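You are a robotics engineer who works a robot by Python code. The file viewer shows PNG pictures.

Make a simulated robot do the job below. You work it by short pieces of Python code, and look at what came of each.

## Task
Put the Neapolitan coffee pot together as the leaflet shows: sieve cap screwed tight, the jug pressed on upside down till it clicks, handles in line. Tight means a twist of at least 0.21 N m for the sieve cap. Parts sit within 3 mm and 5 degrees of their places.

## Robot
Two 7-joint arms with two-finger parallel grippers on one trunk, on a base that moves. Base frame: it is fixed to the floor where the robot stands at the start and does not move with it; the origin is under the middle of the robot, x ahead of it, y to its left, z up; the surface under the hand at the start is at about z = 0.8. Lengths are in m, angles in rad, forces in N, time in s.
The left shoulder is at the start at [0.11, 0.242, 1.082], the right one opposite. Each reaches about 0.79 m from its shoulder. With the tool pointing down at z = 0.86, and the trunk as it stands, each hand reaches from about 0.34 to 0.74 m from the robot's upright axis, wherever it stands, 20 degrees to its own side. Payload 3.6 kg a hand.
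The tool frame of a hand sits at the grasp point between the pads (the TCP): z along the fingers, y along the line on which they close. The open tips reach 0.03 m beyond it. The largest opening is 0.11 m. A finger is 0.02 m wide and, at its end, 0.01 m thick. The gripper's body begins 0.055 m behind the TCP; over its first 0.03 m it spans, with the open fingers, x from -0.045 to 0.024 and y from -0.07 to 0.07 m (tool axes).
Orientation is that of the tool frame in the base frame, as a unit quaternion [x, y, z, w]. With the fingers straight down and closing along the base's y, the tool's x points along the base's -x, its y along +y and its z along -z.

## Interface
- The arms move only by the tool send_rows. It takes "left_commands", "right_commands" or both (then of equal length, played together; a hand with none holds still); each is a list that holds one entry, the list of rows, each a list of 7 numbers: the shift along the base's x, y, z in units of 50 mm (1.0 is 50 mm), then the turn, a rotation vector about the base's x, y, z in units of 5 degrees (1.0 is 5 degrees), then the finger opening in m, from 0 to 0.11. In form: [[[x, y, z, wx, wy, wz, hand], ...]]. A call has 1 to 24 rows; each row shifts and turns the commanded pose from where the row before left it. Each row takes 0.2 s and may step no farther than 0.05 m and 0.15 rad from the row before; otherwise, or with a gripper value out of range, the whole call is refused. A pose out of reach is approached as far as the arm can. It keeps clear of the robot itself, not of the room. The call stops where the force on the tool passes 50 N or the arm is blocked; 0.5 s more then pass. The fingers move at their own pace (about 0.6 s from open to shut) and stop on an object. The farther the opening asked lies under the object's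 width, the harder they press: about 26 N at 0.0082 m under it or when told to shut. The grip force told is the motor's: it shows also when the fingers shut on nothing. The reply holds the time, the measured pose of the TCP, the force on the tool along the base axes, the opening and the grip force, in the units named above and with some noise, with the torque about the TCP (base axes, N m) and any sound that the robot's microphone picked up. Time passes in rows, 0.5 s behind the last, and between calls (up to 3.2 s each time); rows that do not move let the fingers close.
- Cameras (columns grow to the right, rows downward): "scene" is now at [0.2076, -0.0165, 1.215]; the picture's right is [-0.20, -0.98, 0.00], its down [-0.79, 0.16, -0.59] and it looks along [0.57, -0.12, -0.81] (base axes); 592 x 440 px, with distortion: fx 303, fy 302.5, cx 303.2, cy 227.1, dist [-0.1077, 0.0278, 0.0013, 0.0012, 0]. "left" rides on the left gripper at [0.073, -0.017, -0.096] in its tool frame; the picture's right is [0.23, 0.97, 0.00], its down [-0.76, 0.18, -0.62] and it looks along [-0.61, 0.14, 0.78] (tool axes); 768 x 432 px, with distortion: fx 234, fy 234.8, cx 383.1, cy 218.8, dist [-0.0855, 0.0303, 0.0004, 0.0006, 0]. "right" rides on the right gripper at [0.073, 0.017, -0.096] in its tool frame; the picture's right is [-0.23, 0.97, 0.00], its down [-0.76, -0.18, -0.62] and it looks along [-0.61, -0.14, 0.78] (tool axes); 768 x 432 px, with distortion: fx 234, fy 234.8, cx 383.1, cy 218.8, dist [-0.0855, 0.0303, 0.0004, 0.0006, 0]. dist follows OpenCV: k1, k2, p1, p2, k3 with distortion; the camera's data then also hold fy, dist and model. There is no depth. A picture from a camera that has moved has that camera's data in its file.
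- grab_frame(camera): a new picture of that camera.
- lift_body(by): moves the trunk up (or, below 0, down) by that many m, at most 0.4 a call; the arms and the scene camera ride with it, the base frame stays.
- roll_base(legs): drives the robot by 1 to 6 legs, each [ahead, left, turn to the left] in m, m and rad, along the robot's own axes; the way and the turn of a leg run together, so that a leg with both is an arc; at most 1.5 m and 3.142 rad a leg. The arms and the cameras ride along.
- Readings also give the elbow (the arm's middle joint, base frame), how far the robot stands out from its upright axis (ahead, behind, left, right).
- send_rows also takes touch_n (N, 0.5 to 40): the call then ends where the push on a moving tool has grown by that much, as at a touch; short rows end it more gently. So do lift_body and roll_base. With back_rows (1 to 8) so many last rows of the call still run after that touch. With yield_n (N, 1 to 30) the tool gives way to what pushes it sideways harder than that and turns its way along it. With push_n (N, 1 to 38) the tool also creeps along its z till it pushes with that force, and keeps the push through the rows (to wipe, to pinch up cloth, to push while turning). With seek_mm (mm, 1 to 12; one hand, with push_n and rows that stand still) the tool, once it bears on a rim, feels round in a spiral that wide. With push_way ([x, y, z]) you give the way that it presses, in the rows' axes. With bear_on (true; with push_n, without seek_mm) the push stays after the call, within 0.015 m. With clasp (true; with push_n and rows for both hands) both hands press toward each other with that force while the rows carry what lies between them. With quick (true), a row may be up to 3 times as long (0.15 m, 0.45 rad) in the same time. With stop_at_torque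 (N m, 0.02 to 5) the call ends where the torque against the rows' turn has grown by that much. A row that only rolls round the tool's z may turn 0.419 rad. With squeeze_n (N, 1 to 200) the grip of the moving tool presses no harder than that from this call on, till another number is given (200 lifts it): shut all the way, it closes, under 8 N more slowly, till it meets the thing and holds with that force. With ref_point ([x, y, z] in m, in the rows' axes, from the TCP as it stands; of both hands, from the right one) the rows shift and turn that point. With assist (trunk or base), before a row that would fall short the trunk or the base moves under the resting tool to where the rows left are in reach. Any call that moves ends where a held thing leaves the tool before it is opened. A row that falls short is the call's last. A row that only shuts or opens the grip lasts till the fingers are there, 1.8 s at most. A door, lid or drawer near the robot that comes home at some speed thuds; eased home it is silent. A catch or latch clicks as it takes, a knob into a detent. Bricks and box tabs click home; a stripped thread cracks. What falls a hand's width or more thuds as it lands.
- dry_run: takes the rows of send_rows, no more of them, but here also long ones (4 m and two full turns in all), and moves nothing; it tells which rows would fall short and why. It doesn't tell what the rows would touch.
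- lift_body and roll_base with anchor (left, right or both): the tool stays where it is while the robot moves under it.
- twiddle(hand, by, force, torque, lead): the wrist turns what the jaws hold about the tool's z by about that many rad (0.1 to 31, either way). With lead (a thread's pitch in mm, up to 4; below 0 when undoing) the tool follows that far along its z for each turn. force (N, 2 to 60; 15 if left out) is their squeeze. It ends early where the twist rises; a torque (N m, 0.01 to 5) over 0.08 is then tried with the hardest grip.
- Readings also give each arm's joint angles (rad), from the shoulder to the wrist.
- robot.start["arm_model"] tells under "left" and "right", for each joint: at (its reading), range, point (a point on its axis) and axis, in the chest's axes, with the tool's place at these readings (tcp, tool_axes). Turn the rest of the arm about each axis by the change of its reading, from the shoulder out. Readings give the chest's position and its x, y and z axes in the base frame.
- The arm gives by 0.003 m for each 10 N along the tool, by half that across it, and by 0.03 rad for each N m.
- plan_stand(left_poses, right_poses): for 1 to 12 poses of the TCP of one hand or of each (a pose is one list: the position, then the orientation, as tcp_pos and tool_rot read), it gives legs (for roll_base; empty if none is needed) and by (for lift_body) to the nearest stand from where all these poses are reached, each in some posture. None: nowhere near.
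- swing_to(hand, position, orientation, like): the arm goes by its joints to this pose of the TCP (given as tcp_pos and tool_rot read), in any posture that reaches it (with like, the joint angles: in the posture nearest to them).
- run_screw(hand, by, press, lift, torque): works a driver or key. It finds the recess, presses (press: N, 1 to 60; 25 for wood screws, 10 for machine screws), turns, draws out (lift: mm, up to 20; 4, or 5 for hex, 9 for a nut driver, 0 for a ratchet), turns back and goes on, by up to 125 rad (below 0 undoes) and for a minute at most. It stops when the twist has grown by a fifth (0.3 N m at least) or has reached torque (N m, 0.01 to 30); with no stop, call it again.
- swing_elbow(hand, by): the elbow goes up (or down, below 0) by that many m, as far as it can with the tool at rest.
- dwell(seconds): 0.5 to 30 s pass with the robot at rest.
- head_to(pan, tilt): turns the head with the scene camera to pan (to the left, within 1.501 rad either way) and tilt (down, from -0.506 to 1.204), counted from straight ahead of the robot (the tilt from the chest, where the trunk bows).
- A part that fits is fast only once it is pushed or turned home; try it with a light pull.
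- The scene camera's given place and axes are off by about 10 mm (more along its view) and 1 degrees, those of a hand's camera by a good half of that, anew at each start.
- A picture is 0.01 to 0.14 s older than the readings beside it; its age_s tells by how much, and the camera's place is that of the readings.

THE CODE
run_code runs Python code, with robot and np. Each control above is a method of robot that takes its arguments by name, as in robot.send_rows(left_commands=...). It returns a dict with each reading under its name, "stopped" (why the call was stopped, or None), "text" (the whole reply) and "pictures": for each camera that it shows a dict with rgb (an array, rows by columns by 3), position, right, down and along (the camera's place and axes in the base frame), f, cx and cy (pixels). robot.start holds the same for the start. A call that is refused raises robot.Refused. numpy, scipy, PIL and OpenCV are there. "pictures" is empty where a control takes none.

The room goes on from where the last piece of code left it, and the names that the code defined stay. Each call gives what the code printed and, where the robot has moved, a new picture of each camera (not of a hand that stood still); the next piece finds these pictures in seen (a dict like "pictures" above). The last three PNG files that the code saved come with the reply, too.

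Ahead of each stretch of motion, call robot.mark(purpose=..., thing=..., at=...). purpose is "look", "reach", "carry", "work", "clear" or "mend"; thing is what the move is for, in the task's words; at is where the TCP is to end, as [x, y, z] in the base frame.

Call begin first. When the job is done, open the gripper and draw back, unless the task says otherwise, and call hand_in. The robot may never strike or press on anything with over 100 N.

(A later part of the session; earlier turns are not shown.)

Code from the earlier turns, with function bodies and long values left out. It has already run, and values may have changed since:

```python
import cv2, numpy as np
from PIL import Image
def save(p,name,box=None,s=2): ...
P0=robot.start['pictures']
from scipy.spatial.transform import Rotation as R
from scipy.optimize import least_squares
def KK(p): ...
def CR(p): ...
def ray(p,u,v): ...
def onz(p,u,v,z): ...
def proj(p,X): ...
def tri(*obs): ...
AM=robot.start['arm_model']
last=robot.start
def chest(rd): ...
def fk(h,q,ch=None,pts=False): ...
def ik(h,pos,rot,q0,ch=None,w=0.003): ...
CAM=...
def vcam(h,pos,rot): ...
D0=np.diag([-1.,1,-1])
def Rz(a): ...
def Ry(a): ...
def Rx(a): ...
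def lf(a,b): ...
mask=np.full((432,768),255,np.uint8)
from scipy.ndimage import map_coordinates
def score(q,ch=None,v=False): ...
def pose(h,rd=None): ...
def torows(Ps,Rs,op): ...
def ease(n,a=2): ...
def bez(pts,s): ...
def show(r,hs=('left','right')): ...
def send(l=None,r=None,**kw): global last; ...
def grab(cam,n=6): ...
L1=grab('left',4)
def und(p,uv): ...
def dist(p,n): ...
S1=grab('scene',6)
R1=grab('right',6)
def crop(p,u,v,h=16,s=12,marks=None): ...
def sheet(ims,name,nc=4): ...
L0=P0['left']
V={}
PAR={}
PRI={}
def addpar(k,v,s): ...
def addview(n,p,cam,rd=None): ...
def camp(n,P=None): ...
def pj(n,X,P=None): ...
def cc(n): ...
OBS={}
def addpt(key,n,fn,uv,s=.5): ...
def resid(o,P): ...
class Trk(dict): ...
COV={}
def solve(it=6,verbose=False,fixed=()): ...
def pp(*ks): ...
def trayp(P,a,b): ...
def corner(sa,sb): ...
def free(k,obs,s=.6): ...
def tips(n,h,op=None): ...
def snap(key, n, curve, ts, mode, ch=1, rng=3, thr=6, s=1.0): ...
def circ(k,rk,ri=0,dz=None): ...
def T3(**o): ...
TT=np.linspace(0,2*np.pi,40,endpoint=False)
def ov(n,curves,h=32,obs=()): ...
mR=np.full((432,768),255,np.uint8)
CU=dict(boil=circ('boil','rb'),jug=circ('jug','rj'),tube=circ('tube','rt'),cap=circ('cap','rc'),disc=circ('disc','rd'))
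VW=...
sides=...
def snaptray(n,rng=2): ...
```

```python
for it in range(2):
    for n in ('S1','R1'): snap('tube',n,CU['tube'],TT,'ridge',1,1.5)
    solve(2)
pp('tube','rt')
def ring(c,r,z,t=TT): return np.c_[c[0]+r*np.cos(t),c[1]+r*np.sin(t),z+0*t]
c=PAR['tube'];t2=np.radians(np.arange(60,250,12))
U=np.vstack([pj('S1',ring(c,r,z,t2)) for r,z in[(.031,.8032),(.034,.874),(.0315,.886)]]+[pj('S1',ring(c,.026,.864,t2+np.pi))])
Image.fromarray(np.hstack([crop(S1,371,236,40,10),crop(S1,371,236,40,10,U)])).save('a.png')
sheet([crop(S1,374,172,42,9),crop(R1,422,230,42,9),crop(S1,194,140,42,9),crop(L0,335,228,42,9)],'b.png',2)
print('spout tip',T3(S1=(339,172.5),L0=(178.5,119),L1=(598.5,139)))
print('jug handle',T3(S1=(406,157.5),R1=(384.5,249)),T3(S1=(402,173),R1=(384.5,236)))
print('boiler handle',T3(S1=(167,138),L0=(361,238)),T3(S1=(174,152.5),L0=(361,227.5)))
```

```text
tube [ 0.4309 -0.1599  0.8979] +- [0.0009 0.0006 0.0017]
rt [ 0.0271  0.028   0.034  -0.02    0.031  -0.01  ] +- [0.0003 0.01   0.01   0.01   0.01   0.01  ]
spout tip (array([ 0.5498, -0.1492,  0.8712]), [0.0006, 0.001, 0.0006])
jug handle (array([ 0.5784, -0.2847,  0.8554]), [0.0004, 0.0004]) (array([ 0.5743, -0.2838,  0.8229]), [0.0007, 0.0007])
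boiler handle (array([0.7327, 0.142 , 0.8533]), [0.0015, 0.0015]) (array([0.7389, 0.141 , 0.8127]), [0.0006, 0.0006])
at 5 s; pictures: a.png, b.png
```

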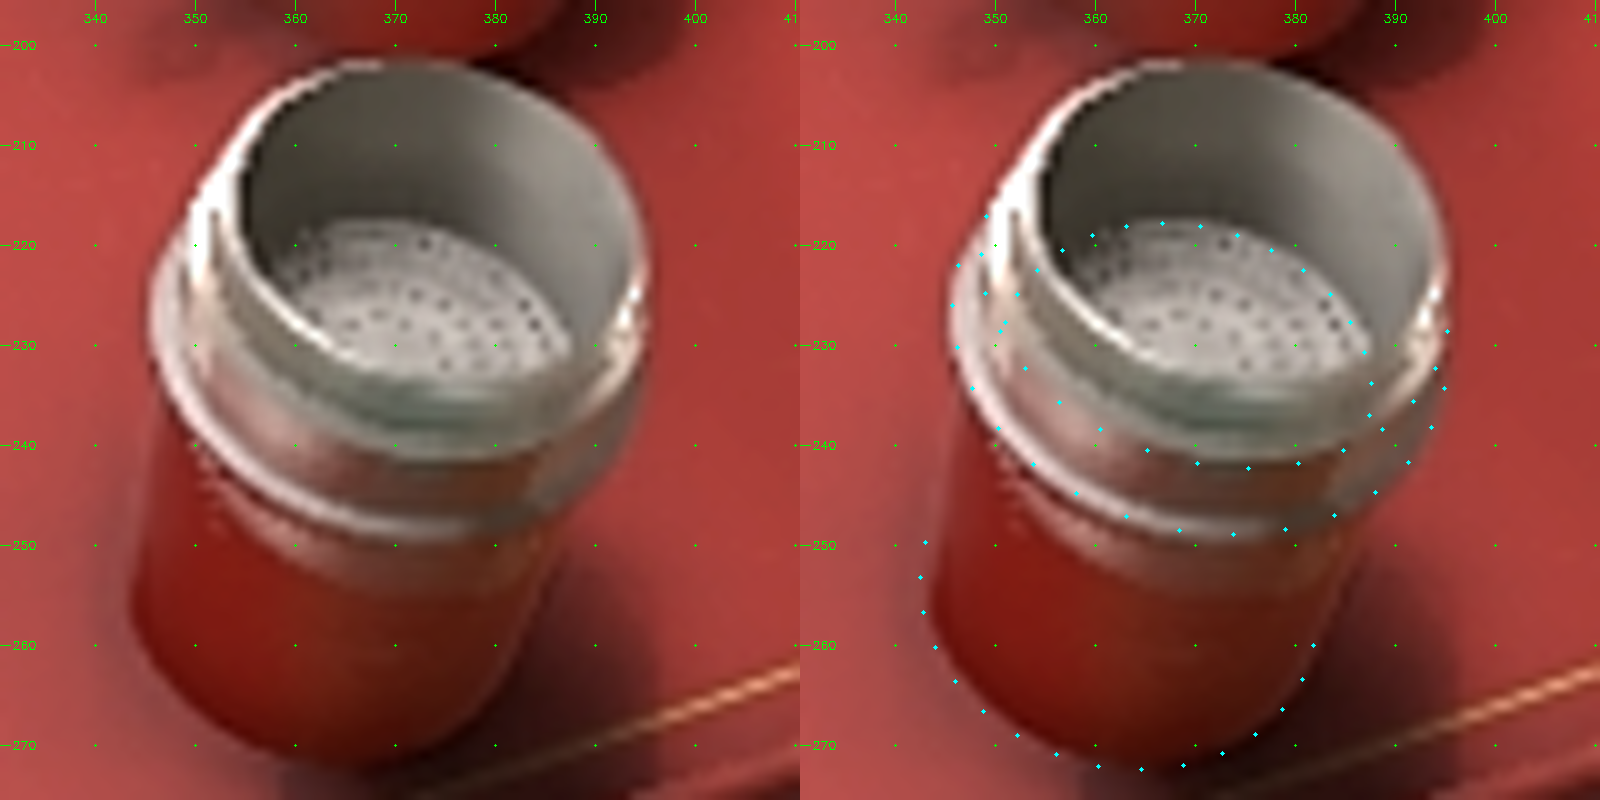

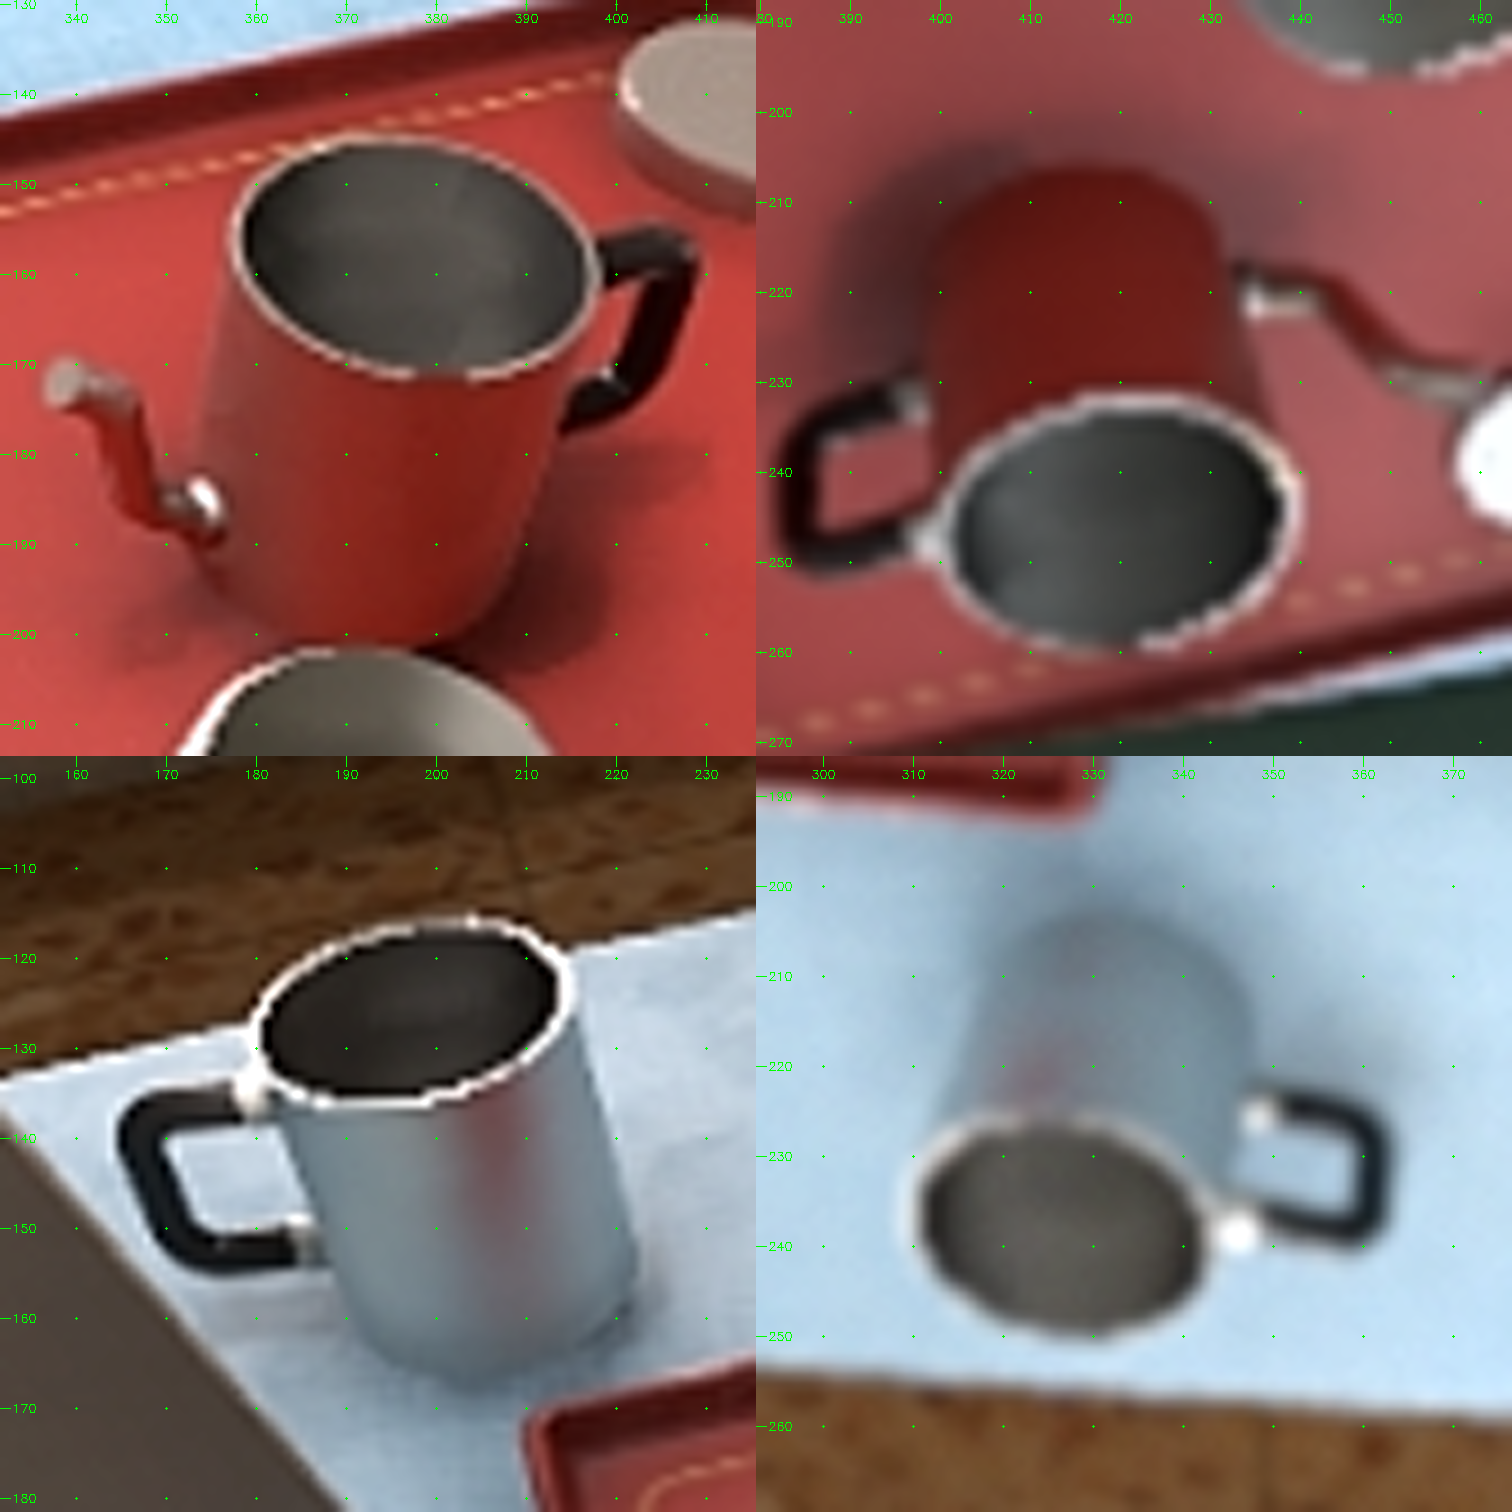

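```python
def orient(yaw,tilt,roll=0):
    # tool z leans 'tilt' from straight down toward azimuth yaw; roll 0: camera on the upper (far) side
    return Rz(yaw)@Ry(-tilt)@Rz(180)@D0@Rz(roll)
LFP=np.array([[0.470+0.15*b-.01*a,0.083+0.42*a,1.064-0.264*b] for a in np.linspace(0,1,43) for b in np.linspace(0,1,31)])
rng=np.random.default_rng(0)
def swivel(P):
    a=P[5]-P[1];a/=np.linalg.norm(a);e=P[3]-P[1];e-=a*(e@a);up=np.array([0,0,1.])-a*a[2];up/=np.linalg.norm(up);out=np.cross(up,a)*np.sign(P[1][1]-P[0][1]);return np.degrees(np.arctan2(e@up,e@out))
def armclear(P):
    pts=np.vstack([np.linspace(P[1],P[3],12),np.linspace(P[3],P[5],12)]);return np.linalg.norm(pts[:,None]-LFP,axis=2).min()
def branches(h,pos,rot,sws=(-60,-30,0,30,60),ch=None,N=8):
    rg=np.array(AM[h]['range'])
    for sw in sws:
        sols=[]
        def f(q):
            p,r,P=fk(h,q,ch,True);return np.r_[p-pos,0.2*cv2.Rodrigues(r@rot.T)[0].ravel(),.002*(swivel(P)-sw)]
        for i in range(N):
            q0=np.r_[2,.6,-1.5,1.6,rng.uniform(-3,3,3)]
            s=least_squares(f,q0,method='lm',max_nfev=300);q=(s.x+np.pi)%(2*np.pi)-np.pi
            if s.cost<1e-7 and np.all((q>rg[:,0])[:4]&(q<rg[:,1])[:4]) and not any(np.abs(q-o).max()<.05 for o in sols): sols.append(q)
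        for q in sorted(sols,key=lambda q:q[5]):
            P=fk(h,q,ch,True)[2];print('  sw',sw,q.round(2),'OK ' if np.all((q>rg[:,0])&(q<rg[:,1])) else 'lim','elb',P[3].round(2),'clear %.3f'%armclear(P))
print('now',swivel(fk('left',last['left_joint angles'],pts=True)[2]),swivel(fk('right',last['right_joint angles'],pts=True)[2]),armclear(fk('left',last['left_joint angles'],pts=True)[2]))
print('L hold');branches('left',np.array([.48,-.045,.88]),orient(-35,78),(-60,-30,0))
print('L top');branches('left',np.array([.49,-.05,.95]),orient(-35,0),(0,30))
print('R boiler');branches('right',np.array([.721,.07,.878]),orient(35,40),(-30,0,30))
print('R place');branches('right',np.array([.485,-.06,.883]),orient(60,40),(-30,0,30))
```

```text
now -1.6838754177488846 -8.266692843393054 0.1425554140458919
L hold
  sw -60 [ 0.61  0.28 -1.01  2.2   0.03 -1.12 -2.15] OK  elb [0.23 0.31 0.8 ] clear 0.196
  sw -60 [ 0.61  0.28 -1.01  2.2   2.57  1.12  0.38] OK  elb [0.23 0.31 0.8 ] clear 0.196
  sw -30 [ 1.06  0.44 -1.45  2.2   0.02 -1.3  -1.56] OK  elb [0.33 0.35 0.88] clear 0.196
  sw -30 [ 1.06  0.44 -1.45  2.2   2.44  1.3   0.86] OK  elb [0.33 0.35 0.88] clear 0.196
  sw 0 [ 1.55  0.39 -1.92  2.2   0.12 -1.5  -0.99] OK  elb [0.4  0.33 0.99] clear 0.097
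  sw 0 [ 1.55  0.39 -1.92  2.2   2.39  1.5   1.28] OK  elb [0.4  0.33 0.99] clear 0.097
L top
  sw 0 [ 1.92  0.05 -1.49  1.48  2.34 -2.04 -1.64] OK  elb [0.42 0.23 1.11] clear 0.062
  sw 0 [ 1.92  0.05 -1.49  1.48 -2.17  2.04  0.14] OK  elb [0.42 0.23 1.11] clear 0.062
  sw 30 [ 2.26  0.01 -1.91  1.48  2.51 -1.56 -1.96] OK  elb [0.4  0.22 1.2 ] clear 0.105
  sw 30 [ 2.26  0.01 -1.91  1.48 -1.56  1.56  0.26] OK  elb [0.4  0.22 1.2 ] clear 0.105
R boiler
  sw -30 [ 1.53 -0.06 -1.14  0.88  1.21 -1.2  -2.55] OK  elb [ 0.41 -0.2   1.  ] clear 0.138
  sw -30 [ 1.53 -0.06 -1.14  0.88 -2.59  1.2  -0.07] OK  elb [ 0.41 -0.2   1.  ] clear 0.138
  sw 0 [ 1.74 -0.02 -1.61  0.88  1.53 -0.96 -2.49] OK  elb [ 0.42 -0.21  1.05] clear 0.139
  sw 0 [ 1.74 -0.02 -1.61  0.88 -2.12  0.96  0.15] OK  elb [ 0.42 -0.21  1.05] clear 0.139
  sw 30 [ 1.94 -0.08 -2.08  0.88  1.9  -0.69 -2.54] OK  elb [ 0.42 -0.19  1.1 ] clear 0.139
  sw 30 [ 1.94 -0.08 -2.08  0.88 -1.59  0.69  0.25] OK  elb [ 0.42 -0.19  1.1 ] clear 0.139
R place
  sw -30 [ 1.13  0.67 -0.95  2.19  1.49 -1.53 -2.47] OK  elb [ 0.32 -0.42  0.93] clear 0.255
  sw -30 [ 1.13  0.67 -0.95  2.19 -2.55  1.54 -0.23] OK  elb [ 0.32 -0.42  0.93] clear 0.255
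  sw 0 [ 1.71  0.8  -1.62  2.19  1.4  -1.01 -2.4 ] OK  elb [ 0.35 -0.44  1.05] clear 0.255
  sw 0 [ 1.71  0.8  -1.62  2.19 -2.28  1.01  0.2 ] OK  elb [ 0.35 -0.44  1.05] clear 0.255
  sw 30 [ 2.26  0.63 -2.27  2.19  1.17 -0.5  -2.17] OK  elb [ 0.36 -0.41  1.18] clear 0.255
  sw 30 [ 2.26  0.63 -2.26  2.19 -2.23  0.5   0.72] OK  elb [ 0.36 -0.41  1.18] clear 0.255
at 5 s; pictures: none, as the robot has not moved
```

```python
from scipy.spatial import cKDTree
GUS=[]
for yy in (.16,.41):
    for b in np.linspace(0,1,20):
        z=.8+.18*b
        for x in np.linspace(.435+.083*b,.62-.102*b,15): GUS.append([x,yy,z])
LT=cKDTree(np.vstack([LFP,GUS]))
def handpts(h,op=.11):
    P=[]
    for s in(-1,1):
        for z in np.linspace(-.055,.03,9):
            for x in(-.01,.01):
                for y in(0,.01 if z>.008 else .016): P.append([x,s*(op/2+y),z])
    for z in(-.055,-.085,-.12):
        for x in(-.045,-.01,.024):
            for y in np.linspace(-.07,.07,8):P.append([x,y,z])
    c=CAM[h][0]
    for d in np.array(np.meshgrid([-1,1],[-1,1],[-1,1])).reshape(3,-1).T:P.append(c+.022*d)
    return np.array(P)
def clear(h,Ps,Rs,op=.11):
    H=handpts(h,op);return np.array([LT.query(p+H@r.T)[0].min() for p,r in zip(Ps,Rs)]).round(3)
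def fixstart(Rs,M):
    e=R.from_matrix(M@Rs[0].T).as_rotvec();n=len(Rs)-1
    return [R.from_rotvec(e*(1-i/n)).as_matrix()@r for i,r in enumerate(Rs)]
def dry(l=None,r=None):
    a={}
    if l is not None:a['left_commands']=[l]
    if r is not None:a['right_commands']=[r]
    for rows in a.values():
        x=np.array(rows[0]);print('max step',np.linalg.norm(x[:,:3],axis=1).max()*.05,np.radians(np.linalg.norm(x[:,3:6],axis=1).max()*5))
    print(robot.dry_run(**a)['text'])
p,M=pose('left');s=ease(11)
Ps=[bez([p,[.545,.145,1.14],[.48,.10,1.14],[.42,.05,1.11]],t) for t in s];Rs=fixstart([orient(-9-36*t,32*t) for t in s],M)
print(clear('left',Ps,Rs));rows=torows(Ps,Rs,.11);dry(l=rows)
branches('left',Ps[-1],Rs[-1],(-15,0,15))
```

```text
[0.051 0.051 0.052 0.049 0.042 0.038 0.04  0.051 0.04  0.026 0.018 0.015]
max step 0.026290831448484864 0.09339478804631804
every row is in reach
  sw -15 [ 1.97  0.51 -0.98  2.18  2.32 -2.09 -1.53] OK  elb [0.39 0.37 1.14] clear 0.103
  sw -15 [ 1.97  0.51 -0.98  2.18 -2.24  2.09  0.2 ] OK  elb [0.39 0.37 1.13] clear 0.103
  sw 0 [ 2.2   0.61 -1.24  2.18  2.25 -1.75 -1.72] OK  elb [0.36 0.4  1.19] clear 0.161
  sw 0 [ 2.2   0.61 -1.24  2.18 -1.97  1.75  0.34] OK  elb [0.36 0.4  1.19] clear 0.161
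  sw 15 [ 2.48  0.65 -1.54  2.18  2.25 -1.44 -1.89] OK  elb [0.32 0.41 1.24] clear 0.226
  sw 15 [ 2.48  0.65 -1.54  2.18 -1.72  1.44  0.42] OK  elb [0.32 0.41 1.24] clear 0.226
at 5 s; pictures: scene
```

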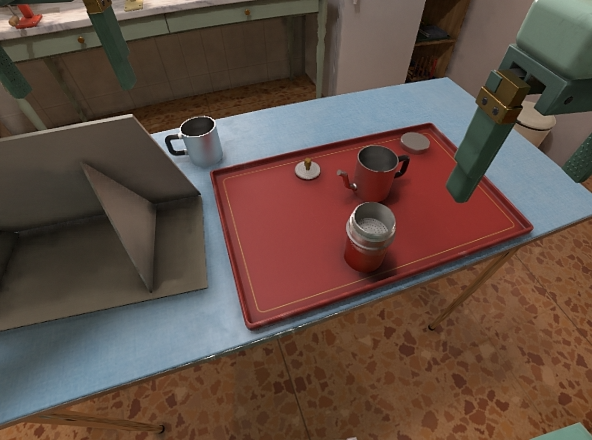

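```python
p,M=pose('left');s=ease(11)
Ps=[bez([p,[.545,.145,1.14],[.47,.10,1.145],[.40,.05,1.12]],t) for t in s];Rs=fixstart([orient(-9-31*t,32*t) for t in s],M)
print(clear('left',Ps,Rs),clear('left',[Rz(a)@Ps[-1] for a in range(0,19,3)],[Rz(a)@Rs[-1] for a in range(0,19,3)]))
rows=torows(Ps,Rs,.11);d=robot.dry_run(left_commands=[rows])['text'];print(d)
if 'every row' in d:
    robot.mark(purpose='clear',thing='leaflet',at=list(Ps[-1]))
    send(l=rows)
    L2=grab('left',3);addview('L2',L2,'left')
```

```text
[0.051 0.052 0.052 0.049 0.042 0.039 0.044 0.048 0.038 0.032 0.032 0.034] [0.034 0.037 0.041 0.045 0.05  0.057 0.065]
every row is in reach
t 7.9 stopped None
left [0.401  0.0494 1.121 ] x [ 0.6532 -0.5398  0.531 ] z [ 0.4058 -0.3425 -0.8474] F [-1.0, 0.2, 0.0] T [-0.01, -0.02, 0.03] op 0.11 0.1 q [2.077, 0.513, -1.028, 2.222, 2.365, -2.07, -1.372] elb [0.3815, 0.3728, 1.1663]
right [ 0.3417 -0.2292  1.0684] x [-1.     0.     0.002] z [-0.002  0.    -1.   ] F [-0.1, -0.3, 0.1] T [0.0, -0.04, -0.03] op 0.1099 0.1 q [2.182, 1.021, -1.23, 2.328, -1.881, 2.405, -2.618] elb [0.2826, -0.491, 1.1546]
left joints allow a turn about the tool's z of [2.094, -5.061]
at 8 s; pictures: scene, left
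```

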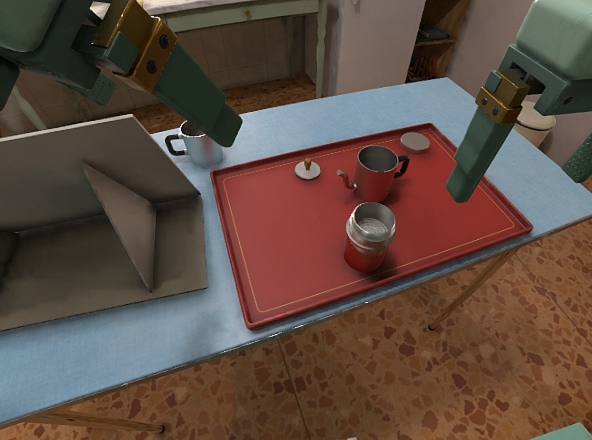

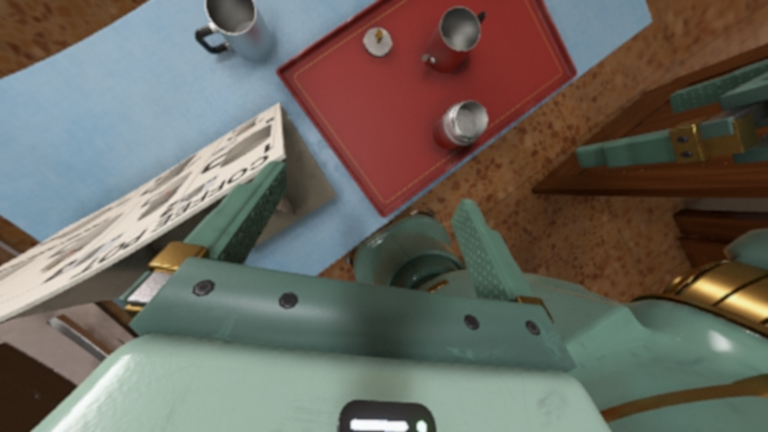

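```python
V['L2']['mask']=V['L1']['mask']
for uv in[(533,191),(600,193),(680,195),(675,212),(353,260),(420,212),(450,240)]: print(uv,onz(cc('L2'),*uv,0),onz(cc('L2'),*uv,.2))
for uv in[(150,3),(60,72),(0,95)]: print(uv,onz(cc('R1'),*uv,0))
print(onz(cc('L1'),598,272,0))
for it in range(2):
    snaptray('L2')
    for k in('boil','jug','disc'): snap(k,'L2',CU[k],TT,'ridge' if k!='disc' else 'down',1,2)
    solve(2)
solve(1,['L2']);pp('m_left','v_L2','tray','boil','rb','jug')
```

```text
(533, 191) [-0.0832 -0.8891  0.    ] [-0.002  -0.7379  0.2   ]
(600, 193) [-0.329  -1.3224  0.    ] [-0.2082 -1.1015  0.2   ]
(680, 195) [-0.6415 -1.8681  0.    ] [-0.4704 -1.5595  0.2   ]
(675, 212) [-0.735  -1.7988  0.    ] [-0.5489 -1.5013  0.2   ]
(353, 260) [0.0998 0.2316 0.    ] [0.1516 0.2024 0.2   ]
(420, 212) [ 0.148  -0.2158  0.    ] [ 0.1921 -0.173   0.2   ]
(450, 240) [-0.0802 -0.2966  0.    ] [ 0.0006 -0.2408  0.2   ]
(150, 3) [-0.0459 -1.039   0.    ]
(60, 72) [ 0.0558 -1.5921  0.    ]
(0, 95) [ 0.0878 -1.913   0.    ]
[-0.7332 -1.7443  0.    ]
{(('s', 0), 'L2'): 0.2, (('s', 1), 'L2'): 0.11, (('s', 2), 'L2'): 0.18, (('s', 3), 'L2'): 0.11, ('boil', 'L2'): 0.19, ('jug', 'L2'): 0.3, ('disc', 'L2'): 0.34}
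m_left [ 0.0048 -0.0032 -0.0023  0.0054  0.0043  0.0031] +- [0.0004 0.0007 0.001  0.0018 0.0014 0.0017]
v_L2 [-0.      0.0002 -0.     -0.0009  0.      0.0003] +- [0.0003 0.0003 0.0003 0.0009 0.0009 0.0009]
tray [ 0.5388 -0.1993  0.8051  0.1273  0.1394  0.2298  0.0079] +- [0.0006 0.0009 0.0012 0.0018 0.0003 0.0006 0.0008]
boil [0.7302 0.0771 0.8747] +- [0.0017 0.0006 0.002 ]
rb [0.0333 0.032  0.034 ] +- [0.0003 0.01   0.01  ]
jug [ 0.5638 -0.2195  0.8806] +- [0.0007 0.0007 0.0011]
at 8 s; pictures: none, as the robot has not moved
```

```python
robot.mark(purpose='reach',thing='boiler',at=[.726,.074,.882])
last=robot.roll_base(legs=[[0,0,0.28]]);show(last)
print(last['robot x, y, heading'],last['chest position'],last['chest axes'])
S2=grab('scene',4);R2=grab('right',3);L3=grab('left',3)
addview('S2',S2,'scene');addview('R2',R2,'right');addview('L3',L3,'left');V['R2']['mask']=mR;V['L3']['mask']=V['L1']['mask']
def snapall(n,ks,rng=2):
    snaptray(n,rng)
    for k in ks: snap(k,n,CU[k],TT,'down' if k[:3] in('cap','dis') else 'ridge',1,rng)
for n in('S2','R2','L3'): PRI['v_'+n]=(np.zeros(6),np.array([.004]*3+[.01]*3))
for it in range(3):
    snapall('S2',['boil','jug','cap','disc','tube'],3);snapall('R2',['jug','disc','tube'],3);snapall('L3',['boil','jug','disc'],3)
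    solve(2)
solve(1,['S2','R2','L3']);pp('v_S2','v_R2','v_L3','tray','boil')
```

```text
t 9.3 stopped None
left [0.3706 0.1588 1.1204] x [ 0.7781 -0.3352  0.5312] z [ 0.4852 -0.2164 -0.8472] F [0.3, -0.6, 0.3] T [0.04, -0.01, 0.01] op 0.11 0.2 q [2.075, 0.515, -1.028, 2.22, 2.367, -2.07, -1.374] elb [0.2594, 0.4671, 1.1649]
right [ 0.393  -0.1254  1.0671] x [-0.9597 -0.2811 -0.    ] z [ 0.  0. -1.] F [-0.2, -0.2, 0.1] T [0.04, -0.04, 0.03] op 0.1099 0.0 q [2.183, 1.021, -1.23, 2.328, -1.881, 2.405, -2.618] elb [0.4106, -0.3955, 1.1559]
[0.0003, -0.0005, 0.284] [0.0879, 0.0259, 1.0843] [[0.9286, 0.2708, -0.2536], [-0.2798, 0.9601, 0.0005], [0.2436, 0.0705, 0.9673]]
{(('s', 0), 'S2'): 0.17, (('s', 1), 'S2'): 0.68, (('s', 2), 'S2'): 0.1, (('s', 3), 'S2'): 0.15, ('boil', 'S2'): 0.47, ('jug', 'S2'): 0.12, ('cap', 'S2'): 0.33, ('disc', 'S2'): 0.59, ('tube', 'S2'): 0.73, (('s', 0), 'R2'): 0.28, (('s', 1), 'R2'): 0.29, (('s', 2), 'R2'): 0.13, (('s', 3), 'R2'): 0.18, ('jug', 'R2'): 0.29, ('disc', 'R2'): 0.43, ('tube', 'R2'): 0.79, (('s', 0), 'L3'): 0.11, (('s', 1), 'L3'): 0.13, (('s', 2), 'L3'): 0.17, (('s', 3), 'L3'): 0.11, ('jug', 'L3'): 0.24, ('disc', 'L3'): 0.45}
v_S2 [-0.0005  0.0003  0.0007  0.0016  0.0004  0.0011] +- [0.001  0.0013 0.0009 0.0024 0.002  0.0017]
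v_R2 [-0.0004 -0.0018  0.0009 -0.001  -0.002  -0.0016] +- [0.001  0.0012 0.0007 0.003  0.0025 0.0021]
v_L3 [ 0.0002  0.0002 -0.0003 -0.0001  0.0007 -0.0002] +- [0.0012 0.0018 0.0014 0.0036 0.002  0.0024]
tray [ 0.5388 -0.1992  0.8053  0.1272  0.1393  0.2297  0.008 ] +- [0.0006 0.0009 0.0012 0.0018 0.0003 0.0006 0.0008]
boil [0.7299 0.077  0.875 ] +- [0.0016 0.0006 0.0018]
at 9 s; pictures: scene, right, left
```

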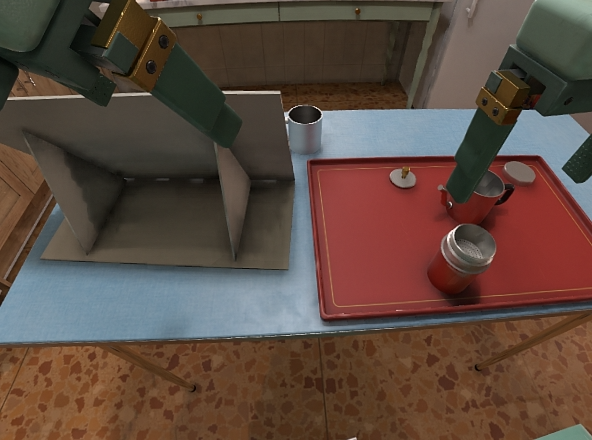

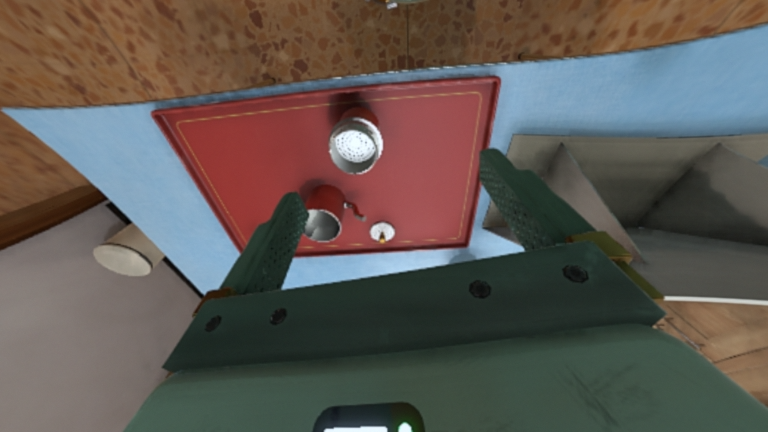

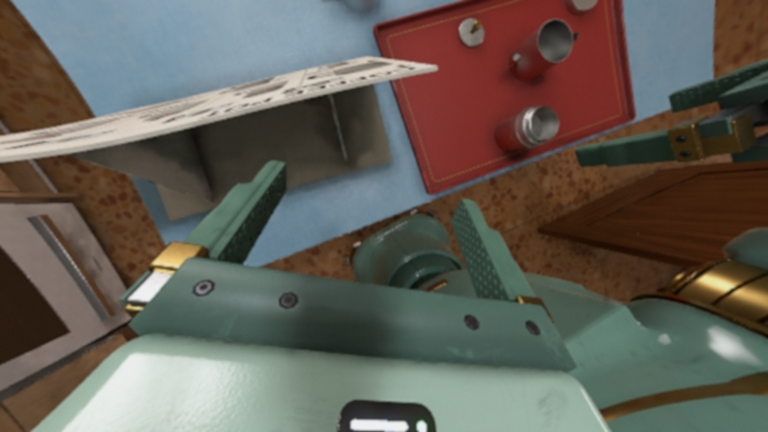

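```python
for n in('S2','R2','L3'): PRI['v_'+n]=(np.zeros(6),np.array([.0005]*3+[.0015]*3))
solve(3);pp('m_scene','m_left','m_right','tray','boil','tube','disc','cap','jug')
dry(r=[[0,-12,-3.5,0,0,0,.11]])
A=np.array([.46,-.06])
Gb=orient(38,18);gb=np.r_[PAR['boil'][:2]-.005*np.array([np.cos(.663),np.sin(.663)]),PAR['boil'][2]-.002];pre=gb-.075*Gb[:,2]
p,M=pose('right');s=ease(22,1);s2=ease(22,4)
Ps=[bez([p,[.56,-.13,1.06],[.68,-.04,1.02],pre],t) for t in s2];Rs=fixstart([Rz(38)@Ry(-18*t)@Rz(-38)@orient(196.3-158.3*t,0) for t in s],M)
rr=torows(Ps,Rs,np.r_[[.11]*10,[.095]*12]);print(clear('right',Ps,Rs))
p,M=pose('left')
stand=np.r_[A-.135*np.array([np.cos(np.radians(-48)),np.sin(np.radians(-48))]),.925]
Pl=[bez([p,[.36,.11,1.07],[.355,.07,.97],stand],t) for t in s2];Rl=fixstart([orient(-24-24*t,32+36*t) for t in s2],M)
rl=torows(Pl,Rl,.11);print(clear('left',Pl,Rl))
dry(l=rl,r=rr);dry(r=rr+torows([pre,(pre+gb)/2,gb],[Gb]*3,.095))
branches('left',stand,Rl[-1],(-40,-15,10));branches('right',gb,Gb,(-20,0,20))
```

```text
m_scene [0.0009 0.0008 0.0046 0.0131 0.0051 0.0064] +- [0.0009 0.001  0.0011 0.002  0.0019 0.0017]
m_left [ 0.0048 -0.0032 -0.0024  0.0053  0.0043  0.0034] +- [0.0004 0.0006 0.001  0.0016 0.0012 0.0015]
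m_right [0.0003 0.0025 0.0023 0.0001 0.0013 0.0072] +- [0.0004 0.0007 0.0009 0.0019 0.0021 0.0017]
tray [ 0.5388 -0.199   0.8056  0.1269  0.1393  0.2296  0.0081] +- [0.0005 0.0008 0.0011 0.0016 0.0003 0.0005 0.0008]
boil [0.7299 0.0771 0.8752] +- [0.0015 0.0006 0.0017]
tube [ 0.4319 -0.1596  0.9001] +- [0.0006 0.0004 0.0012]
disc [ 0.6326 -0.1161  0.8124] +- [0.0006 0.0006 0.0011]
cap [ 0.6693 -0.3572  0.8179] +- [0.0013 0.0013 0.0014]
jug [ 0.5638 -0.2193  0.8809] +- [0.0006 0.0006 0.001 ]
max step 0.625 0.0
right hand would fall short: row 1 (row 1: joint 7 at its end (1 is at the shoulder); short by 0.524 m and 0.0 rad; another posture of the arm reaches the last pose; with assist the robot looks for a place from which the rows are in reach)
[0.151 0.149 0.148 0.141 0.137 0.133 0.136 0.13  0.117 0.115 0.118 0.118 0.125 0.137 0.122 0.108 0.097 0.091 0.087 0.086 0.09  0.088 0.088]
[0.06  0.059 0.057 0.055 0.052 0.049 0.048 0.049 0.053 0.058 0.063 0.068 0.073 0.077 0.081 0.085 0.089 0.092 0.094 0.094 0.093 0.093 0.093]
max step 0.014062215038752128 0.042098764592265095
max step 0.025869961181901185 0.13243088462417787
left hand would fall short: row 10, 11, 12, 13, 14, 15, 16, 18 (row 10: joint 4 at its end (1 is at the shoulder); short by 0.008 m and 0.017 rad; another posture of the arm reaches the last pose; with assist the robot looks for a place from which the rows are in reach)
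max step 0.03749999999999999 0.13243088462417787
every row is in reach
  sw -40 [ 0.96  0.44 -1.2   2.49  0.71 -1.29 -2.19] OK  elb [0.2  0.42 0.86] clear 0.226
  sw -40 [ 0.96  0.44 -1.2   2.49  3.13  1.29  0.24] lim elb [0.2  0.42 0.86] clear 0.226
  sw -15 [ 1.4   0.51 -1.58  2.49  0.51 -1.15 -1.76] OK  elb [0.25 0.46 0.96] clear 0.226
  sw -15 [ 1.4   0.51 -1.58  2.49  3.03  1.15  0.76] lim elb [0.25 0.46 0.96] clear 0.226
  sw 10 [ 1.84  0.43 -1.96  2.49  0.3  -1.1  -1.26] OK  elb [0.29 0.45 1.07] clear 0.170
  sw 10 [ 1.84  0.43 -1.96  2.49  2.85  1.09  1.29] OK  elb [0.29 0.45 1.07] clear 0.170
  sw -20 [ 1.63  0.27 -1.22  0.95  1.67 -1.66 -2.39] OK  elb [ 0.48 -0.17  1.03] clear 0.163
  sw -20 [ 1.63  0.27 -1.22  0.95 -2.48  1.66 -0.26] OK  elb [ 0.48 -0.17  1.03] clear 0.163
  sw 0 [ 1.78  0.3  -1.58  0.95  1.88 -1.46 -2.43] OK  elb [ 0.49 -0.18  1.07] clear 0.169
  sw 0 [ 1.78  0.3  -1.58  0.95 -2.1   1.46 -0.13] OK  elb [ 0.49 -0.18  1.07] clear 0.169
  sw 20 [ 1.94  0.27 -1.94  0.95  2.12 -1.25 -2.51] OK  elb [ 0.48 -0.17  1.1 ] clear 0.171
  sw 20 [ 1.94  0.27 -1.94  0.95 -1.72  1.25 -0.07] OK  elb [ 0.48 -0.17  1.1 ] clear 0.171
at 9 s; pictures: scene
```

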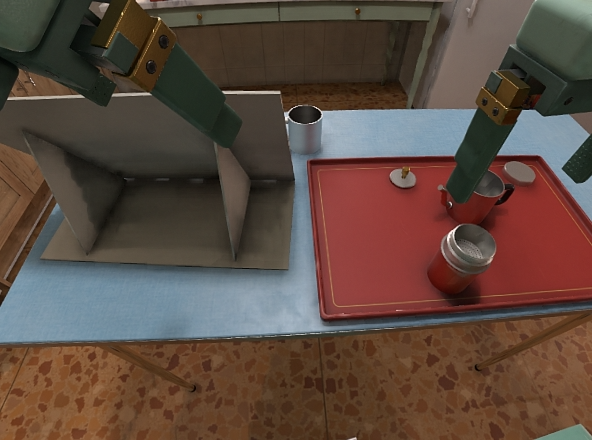

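```python
dry(r=[[0,0,-3.5,0,0,-24,.11],[0,-11.5,0,0,0,0,.11]])
A=np.array([.46,-.062])
p,M=pose('left');stand=np.array([.375,.08,.925])
Pl=[bez([p,[.375,.125,1.07],[.375,.10,.97],stand],t) for t in s2];Rl=fixstart([orient(-24-34*(1-(1-t)**2),32+25*t*t) for t in s2],M)
rl=torows(Pl,Rl,.11);print(clear('left',Pl,Rl))
dry(l=rl,r=rr)
```

```text
max step 0.5750000000000001 2.0943951023931953
right hand would fall short: row 1, 2 (row 1: joint 4 at its end (1 is at the shoulder); short by 0.063 m and 0.75 rad; another posture of the arm reaches the last pose; with assist the robot looks for a place from which the rows are in reach)
[0.06  0.059 0.055 0.051 0.045 0.039 0.036 0.037 0.04  0.041 0.044 0.048 0.05  0.05  0.054 0.06  0.059 0.059 0.061 0.064 0.065 0.064 0.064]
max step 0.013075889711476047 0.05754926344719007
max step 0.025869961181901185 0.13243088462417787
every row is in reach
at 9 s; pictures: scene
```

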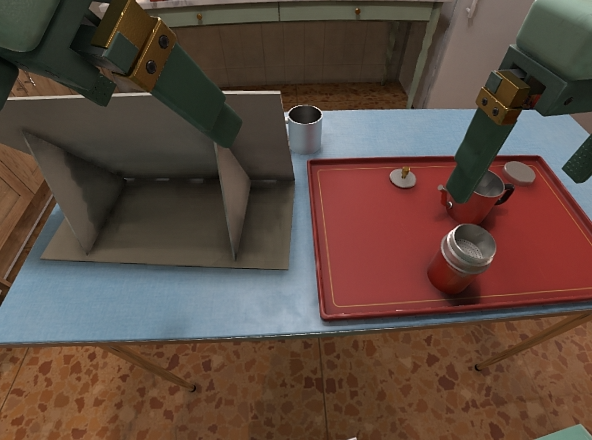

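```python
for dy in(-8,-9,-10): dry(r=[[2,-3,-1,0,0,-24,.11],[-2,dy,-2.5,0,0,0,.11]])
def longrows(h,poses,op=.08):
    p,M=pose(h);return torows([p]+[np.array(a,float) for a,b in poses],[M]+[b for a,b in poses],op)
dry(r=longrows('right',[(pre,Gb),(gb,Gb),([.7,.0,.93],Gb),([.456,-.065,.878],orient(30,18)),([.456,-.07,.96],orient(30,10)),([.432,-.16,.96],orient(30,0)),([.432,-.16,.91],orient(30,0)),([.44,-.12,1.01],orient(30,0)),([.46,-.062,1.0],orient(30,0)),([.633,-.116,.85],orient(30,0)),([.669,-.357,.837],orient(100,0))]))
```

```text
max step 0.43084219849035216 2.0943951023931953
every row is in reach
max step 0.47762432936357 2.0943951023931953
every row is in reach
max step 0.525 2.0943951023931953
right hand would fall short: row 2 (row 2: joint 7 at its end (1 is at the shoulder); short by 0.015 m and 0.0 rad; no clear posture reaches the last pose from here; it does with the base -0.071 m ahead and -0.071 to the left; it does with the tool turned by [-0.454, -0.279, 0.0] rad about the base axes; with assist the robot looks for a place from which the rows are in reach)
max step 0.38514602397039216 2.76800565954052
every row is in reach
at 9 s; pictures: scene
```

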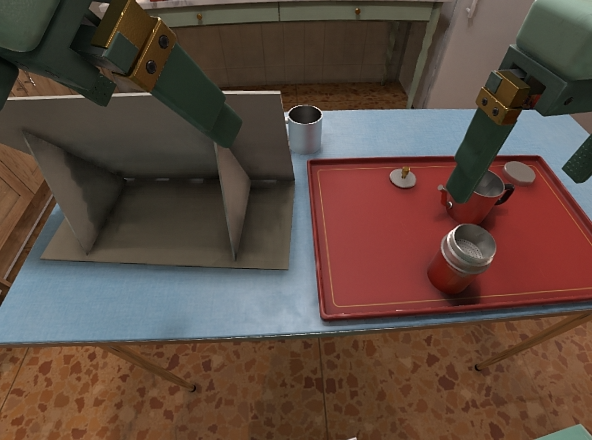

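```python
robot.mark(purpose='reach',thing='boiler',at=[float(x) for x in gb])
send(l=rl,r=rr)
cnt=[3]
def look(cams=('scene','right','left'),n=3):
    cnt[0]+=1;out=[]
    for c in cams:
        k=c[0].upper()+str(cnt[0]);addview(k,grab(c,n),c);out.append(k);PRI['v_'+k]=(np.zeros(6),np.array([.0004]*3+[.0012]*3))
    print(out);return out
look();V['R4']['mask']=mR;V['L4']['mask']=V['L1']['mask']
```

```text
t 14.9 stopped None
left [0.376  0.0811 0.9244] x [ 0.2958 -0.4642  0.8349] z [ 0.4421 -0.7082 -0.5504] F [0.1, 0.2, 0.1] T [0.02, -0.01, 0.01] op 0.11 0.0 q [0.785, 0.349, -0.761, 2.442, 1.368, -1.672, -2.557] elb [0.1768, 0.3943, 0.8334]
right [0.706  0.0598 0.9467] x [0.7522 0.5829 0.3073] z [ 0.242   0.1893 -0.9516] F [-0.4, -0.4, -0.3] T [0.0, -0.01, -0.02] op 0.0951 0.1 q [1.737, 0.365, -1.225, 1.134, -2.471, 1.84, -0.239] elb [0.4872, -0.2017, 1.063]
left joints allow a turn about the tool's z of [0.524, -5.585]
right joints allow a turn about the tool's z of [3.316, -2.967]
['S4', 'R4', 'L4']
at 15 s; pictures: scene, right, left
```

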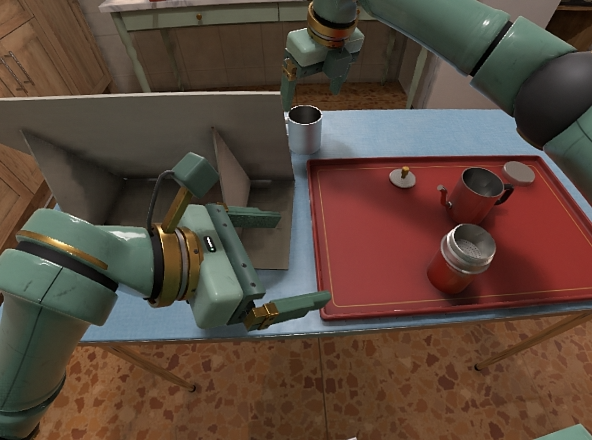

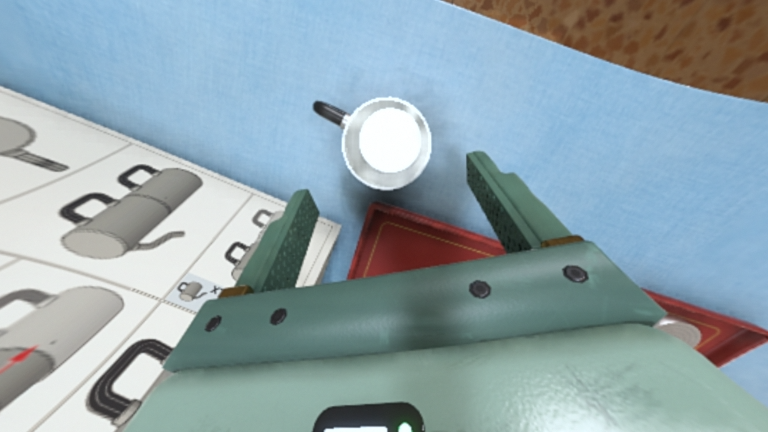

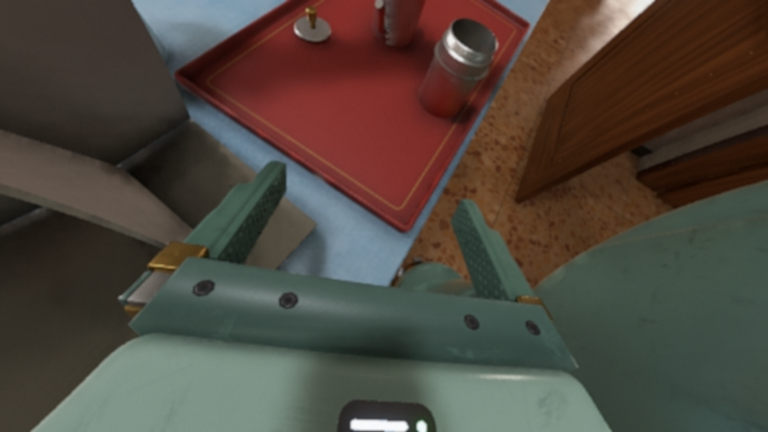

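```python
addpt('lfbase','L4',lambda P:P['lfbase'],(316,224),1)
CU['boilo']=circ('boil','rb',2)
for it in range(3):
    snaptray('R4');snapall('L4',['disc']);snap('boilo','R4',CU['boilo'],TT,'down',0,3);solve(2)
solve(1,['R4','L4']);pp('m_right','m_left','v_R4','v_L4','tray','boil','rb')
h=onz(cc('R4'),318,106,PAR['boil'][2]-.02)-PAR['boil'];print(h,np.degrees(np.arctan2(h[1],h[0])))
Image.fromarray(np.hstack([crop(V['R4']['p'],375,140,70,5,pj('R4',CU['boilo'](PAR,TT))),crop(V['L4']['p'],460,70,70,5,pj('L4',CU['tube'](PAR,TT)))])).save('a.png')
```

```text
{('lfbase', 'L4'): 0.42, (('s', 1), 'R4'): 0.46, (('s', 0), 'L4'): 0.17, (('s', 1), 'L4'): 0.17, (('s', 2), 'L4'): 0.26, (('s', 3), 'L4'): 0.29, ('disc', 'L4'): 0.58, ('boilo', 'R4'): 1.05, (('s', 2), 'R4'): 0.5, (('s', 3), 'R4'): 0.55}
m_right [ 0.0002  0.0023  0.0017  0.0016 -0.0007  0.0087] +- [0.0004 0.0006 0.0008 0.0017 0.0014 0.0015]
m_left [ 0.005  -0.0029 -0.0029  0.0058  0.0032  0.0064] +- [0.0003 0.0005 0.0008 0.0013 0.0011 0.0014]
v_R4 [-0.0005 -0.0005 -0.0002  0.0009 -0.0002 -0.    ] +- [0.0004 0.0004 0.0004 0.0011 0.0011 0.0011]
v_L4 [-0.0005  0.0002 -0.0005  0.0011 -0.001  -0.0005] +- [0.0003 0.0004 0.0004 0.0009 0.0009 0.001 ]
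tray [ 0.5379 -0.1997  0.8062  0.1245  0.1392  0.2294  0.0079] +- [0.0004 0.0005 0.0008 0.0014 0.0002 0.0004 0.0008]
boil [0.7297 0.0756 0.8757] +- [0.0005 0.0004 0.001 ]
rb [0.0332 0.032  0.0342] +- [0.0002 0.01   0.0003]
[ 0.0035  0.0637 -0.02  ] 86.81592136654841
at 15 s; pictures: a.png
```

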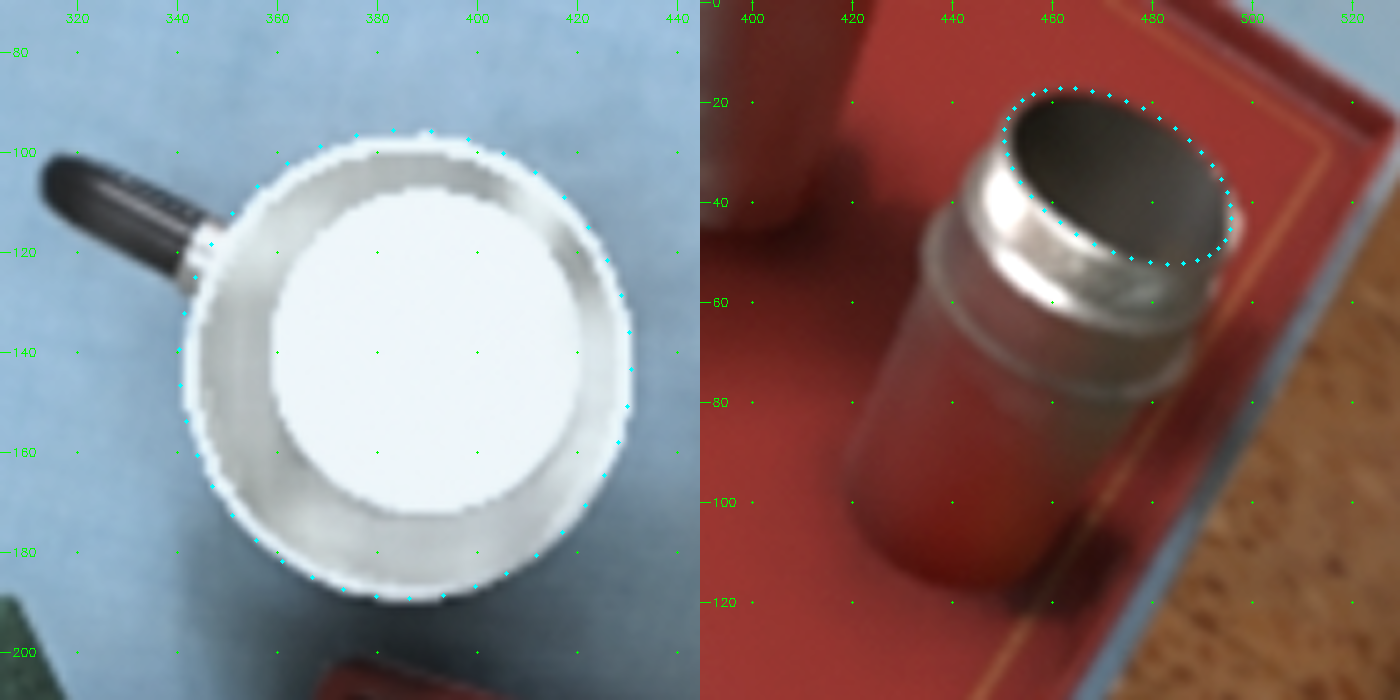

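```python
gb=np.r_[PAR['boil'][:2]-.005*np.array([np.cos(.663),np.sin(.663)]),PAR['boil'][2]-.002]
def path(h,cps,Rend=None,n=8,op=None,a=2,s=None):
    p,M=pose(h);s=ease(n,a) if s is None else s;Rend=M if Rend is None else Rend;e=R.from_matrix(Rend@M.T).as_rotvec()
    Ps=[bez([p]+list(cps),t) for t in s];Rs=[R.from_rotvec(e*t).as_matrix()@M for t in s]
    path.Ps,path.Rs=Ps,Rs
    return torows(Ps,Rs,op)
def still(op,n=1): return [[0,0,0,0,0,0,op]]*n
send(r=path('right',[gb],Gb,6,.092)+still(.092))
look(('right',));V['R5']['mask']=mR
print(gb,pose('right')[0]-gb)
save(crop(V['R5']['p'],390,200,100,3,pj('R5',CU['boilo'](PAR,TT))),'a.png',s=1)
```

```text
t 16.8 stopped None
left [0.376  0.081  0.9244] x [ 0.2958 -0.4642  0.8349] z [ 0.4421 -0.7082 -0.5504] F [-0.2, 0.1, 0.3] T [-0.05, 0.0, -0.02] op 0.11 0.1 q [0.785, 0.349, -0.761, 2.442, 1.368, -1.672, -2.557] elb [0.1768, 0.3943, 0.8334]
right [0.725  0.0715 0.874 ] x [0.7522 0.5829 0.3073] z [ 0.242   0.1893 -0.9516] F [0.5, 0.1, 0.8] T [0.02, 0.0, 0.01] op 0.092 0.0 q [1.625, 0.279, -1.223, 0.962, -2.477, 1.662, -0.248] elb [0.4819, -0.1772, 1.0268]
right joints allow a turn about the tool's z of [3.316, -2.793]
['R5']
[0.7257 0.0725 0.8737] [-0.0007 -0.001   0.0003]
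at 17 s; pictures: scene, right, a.png
```

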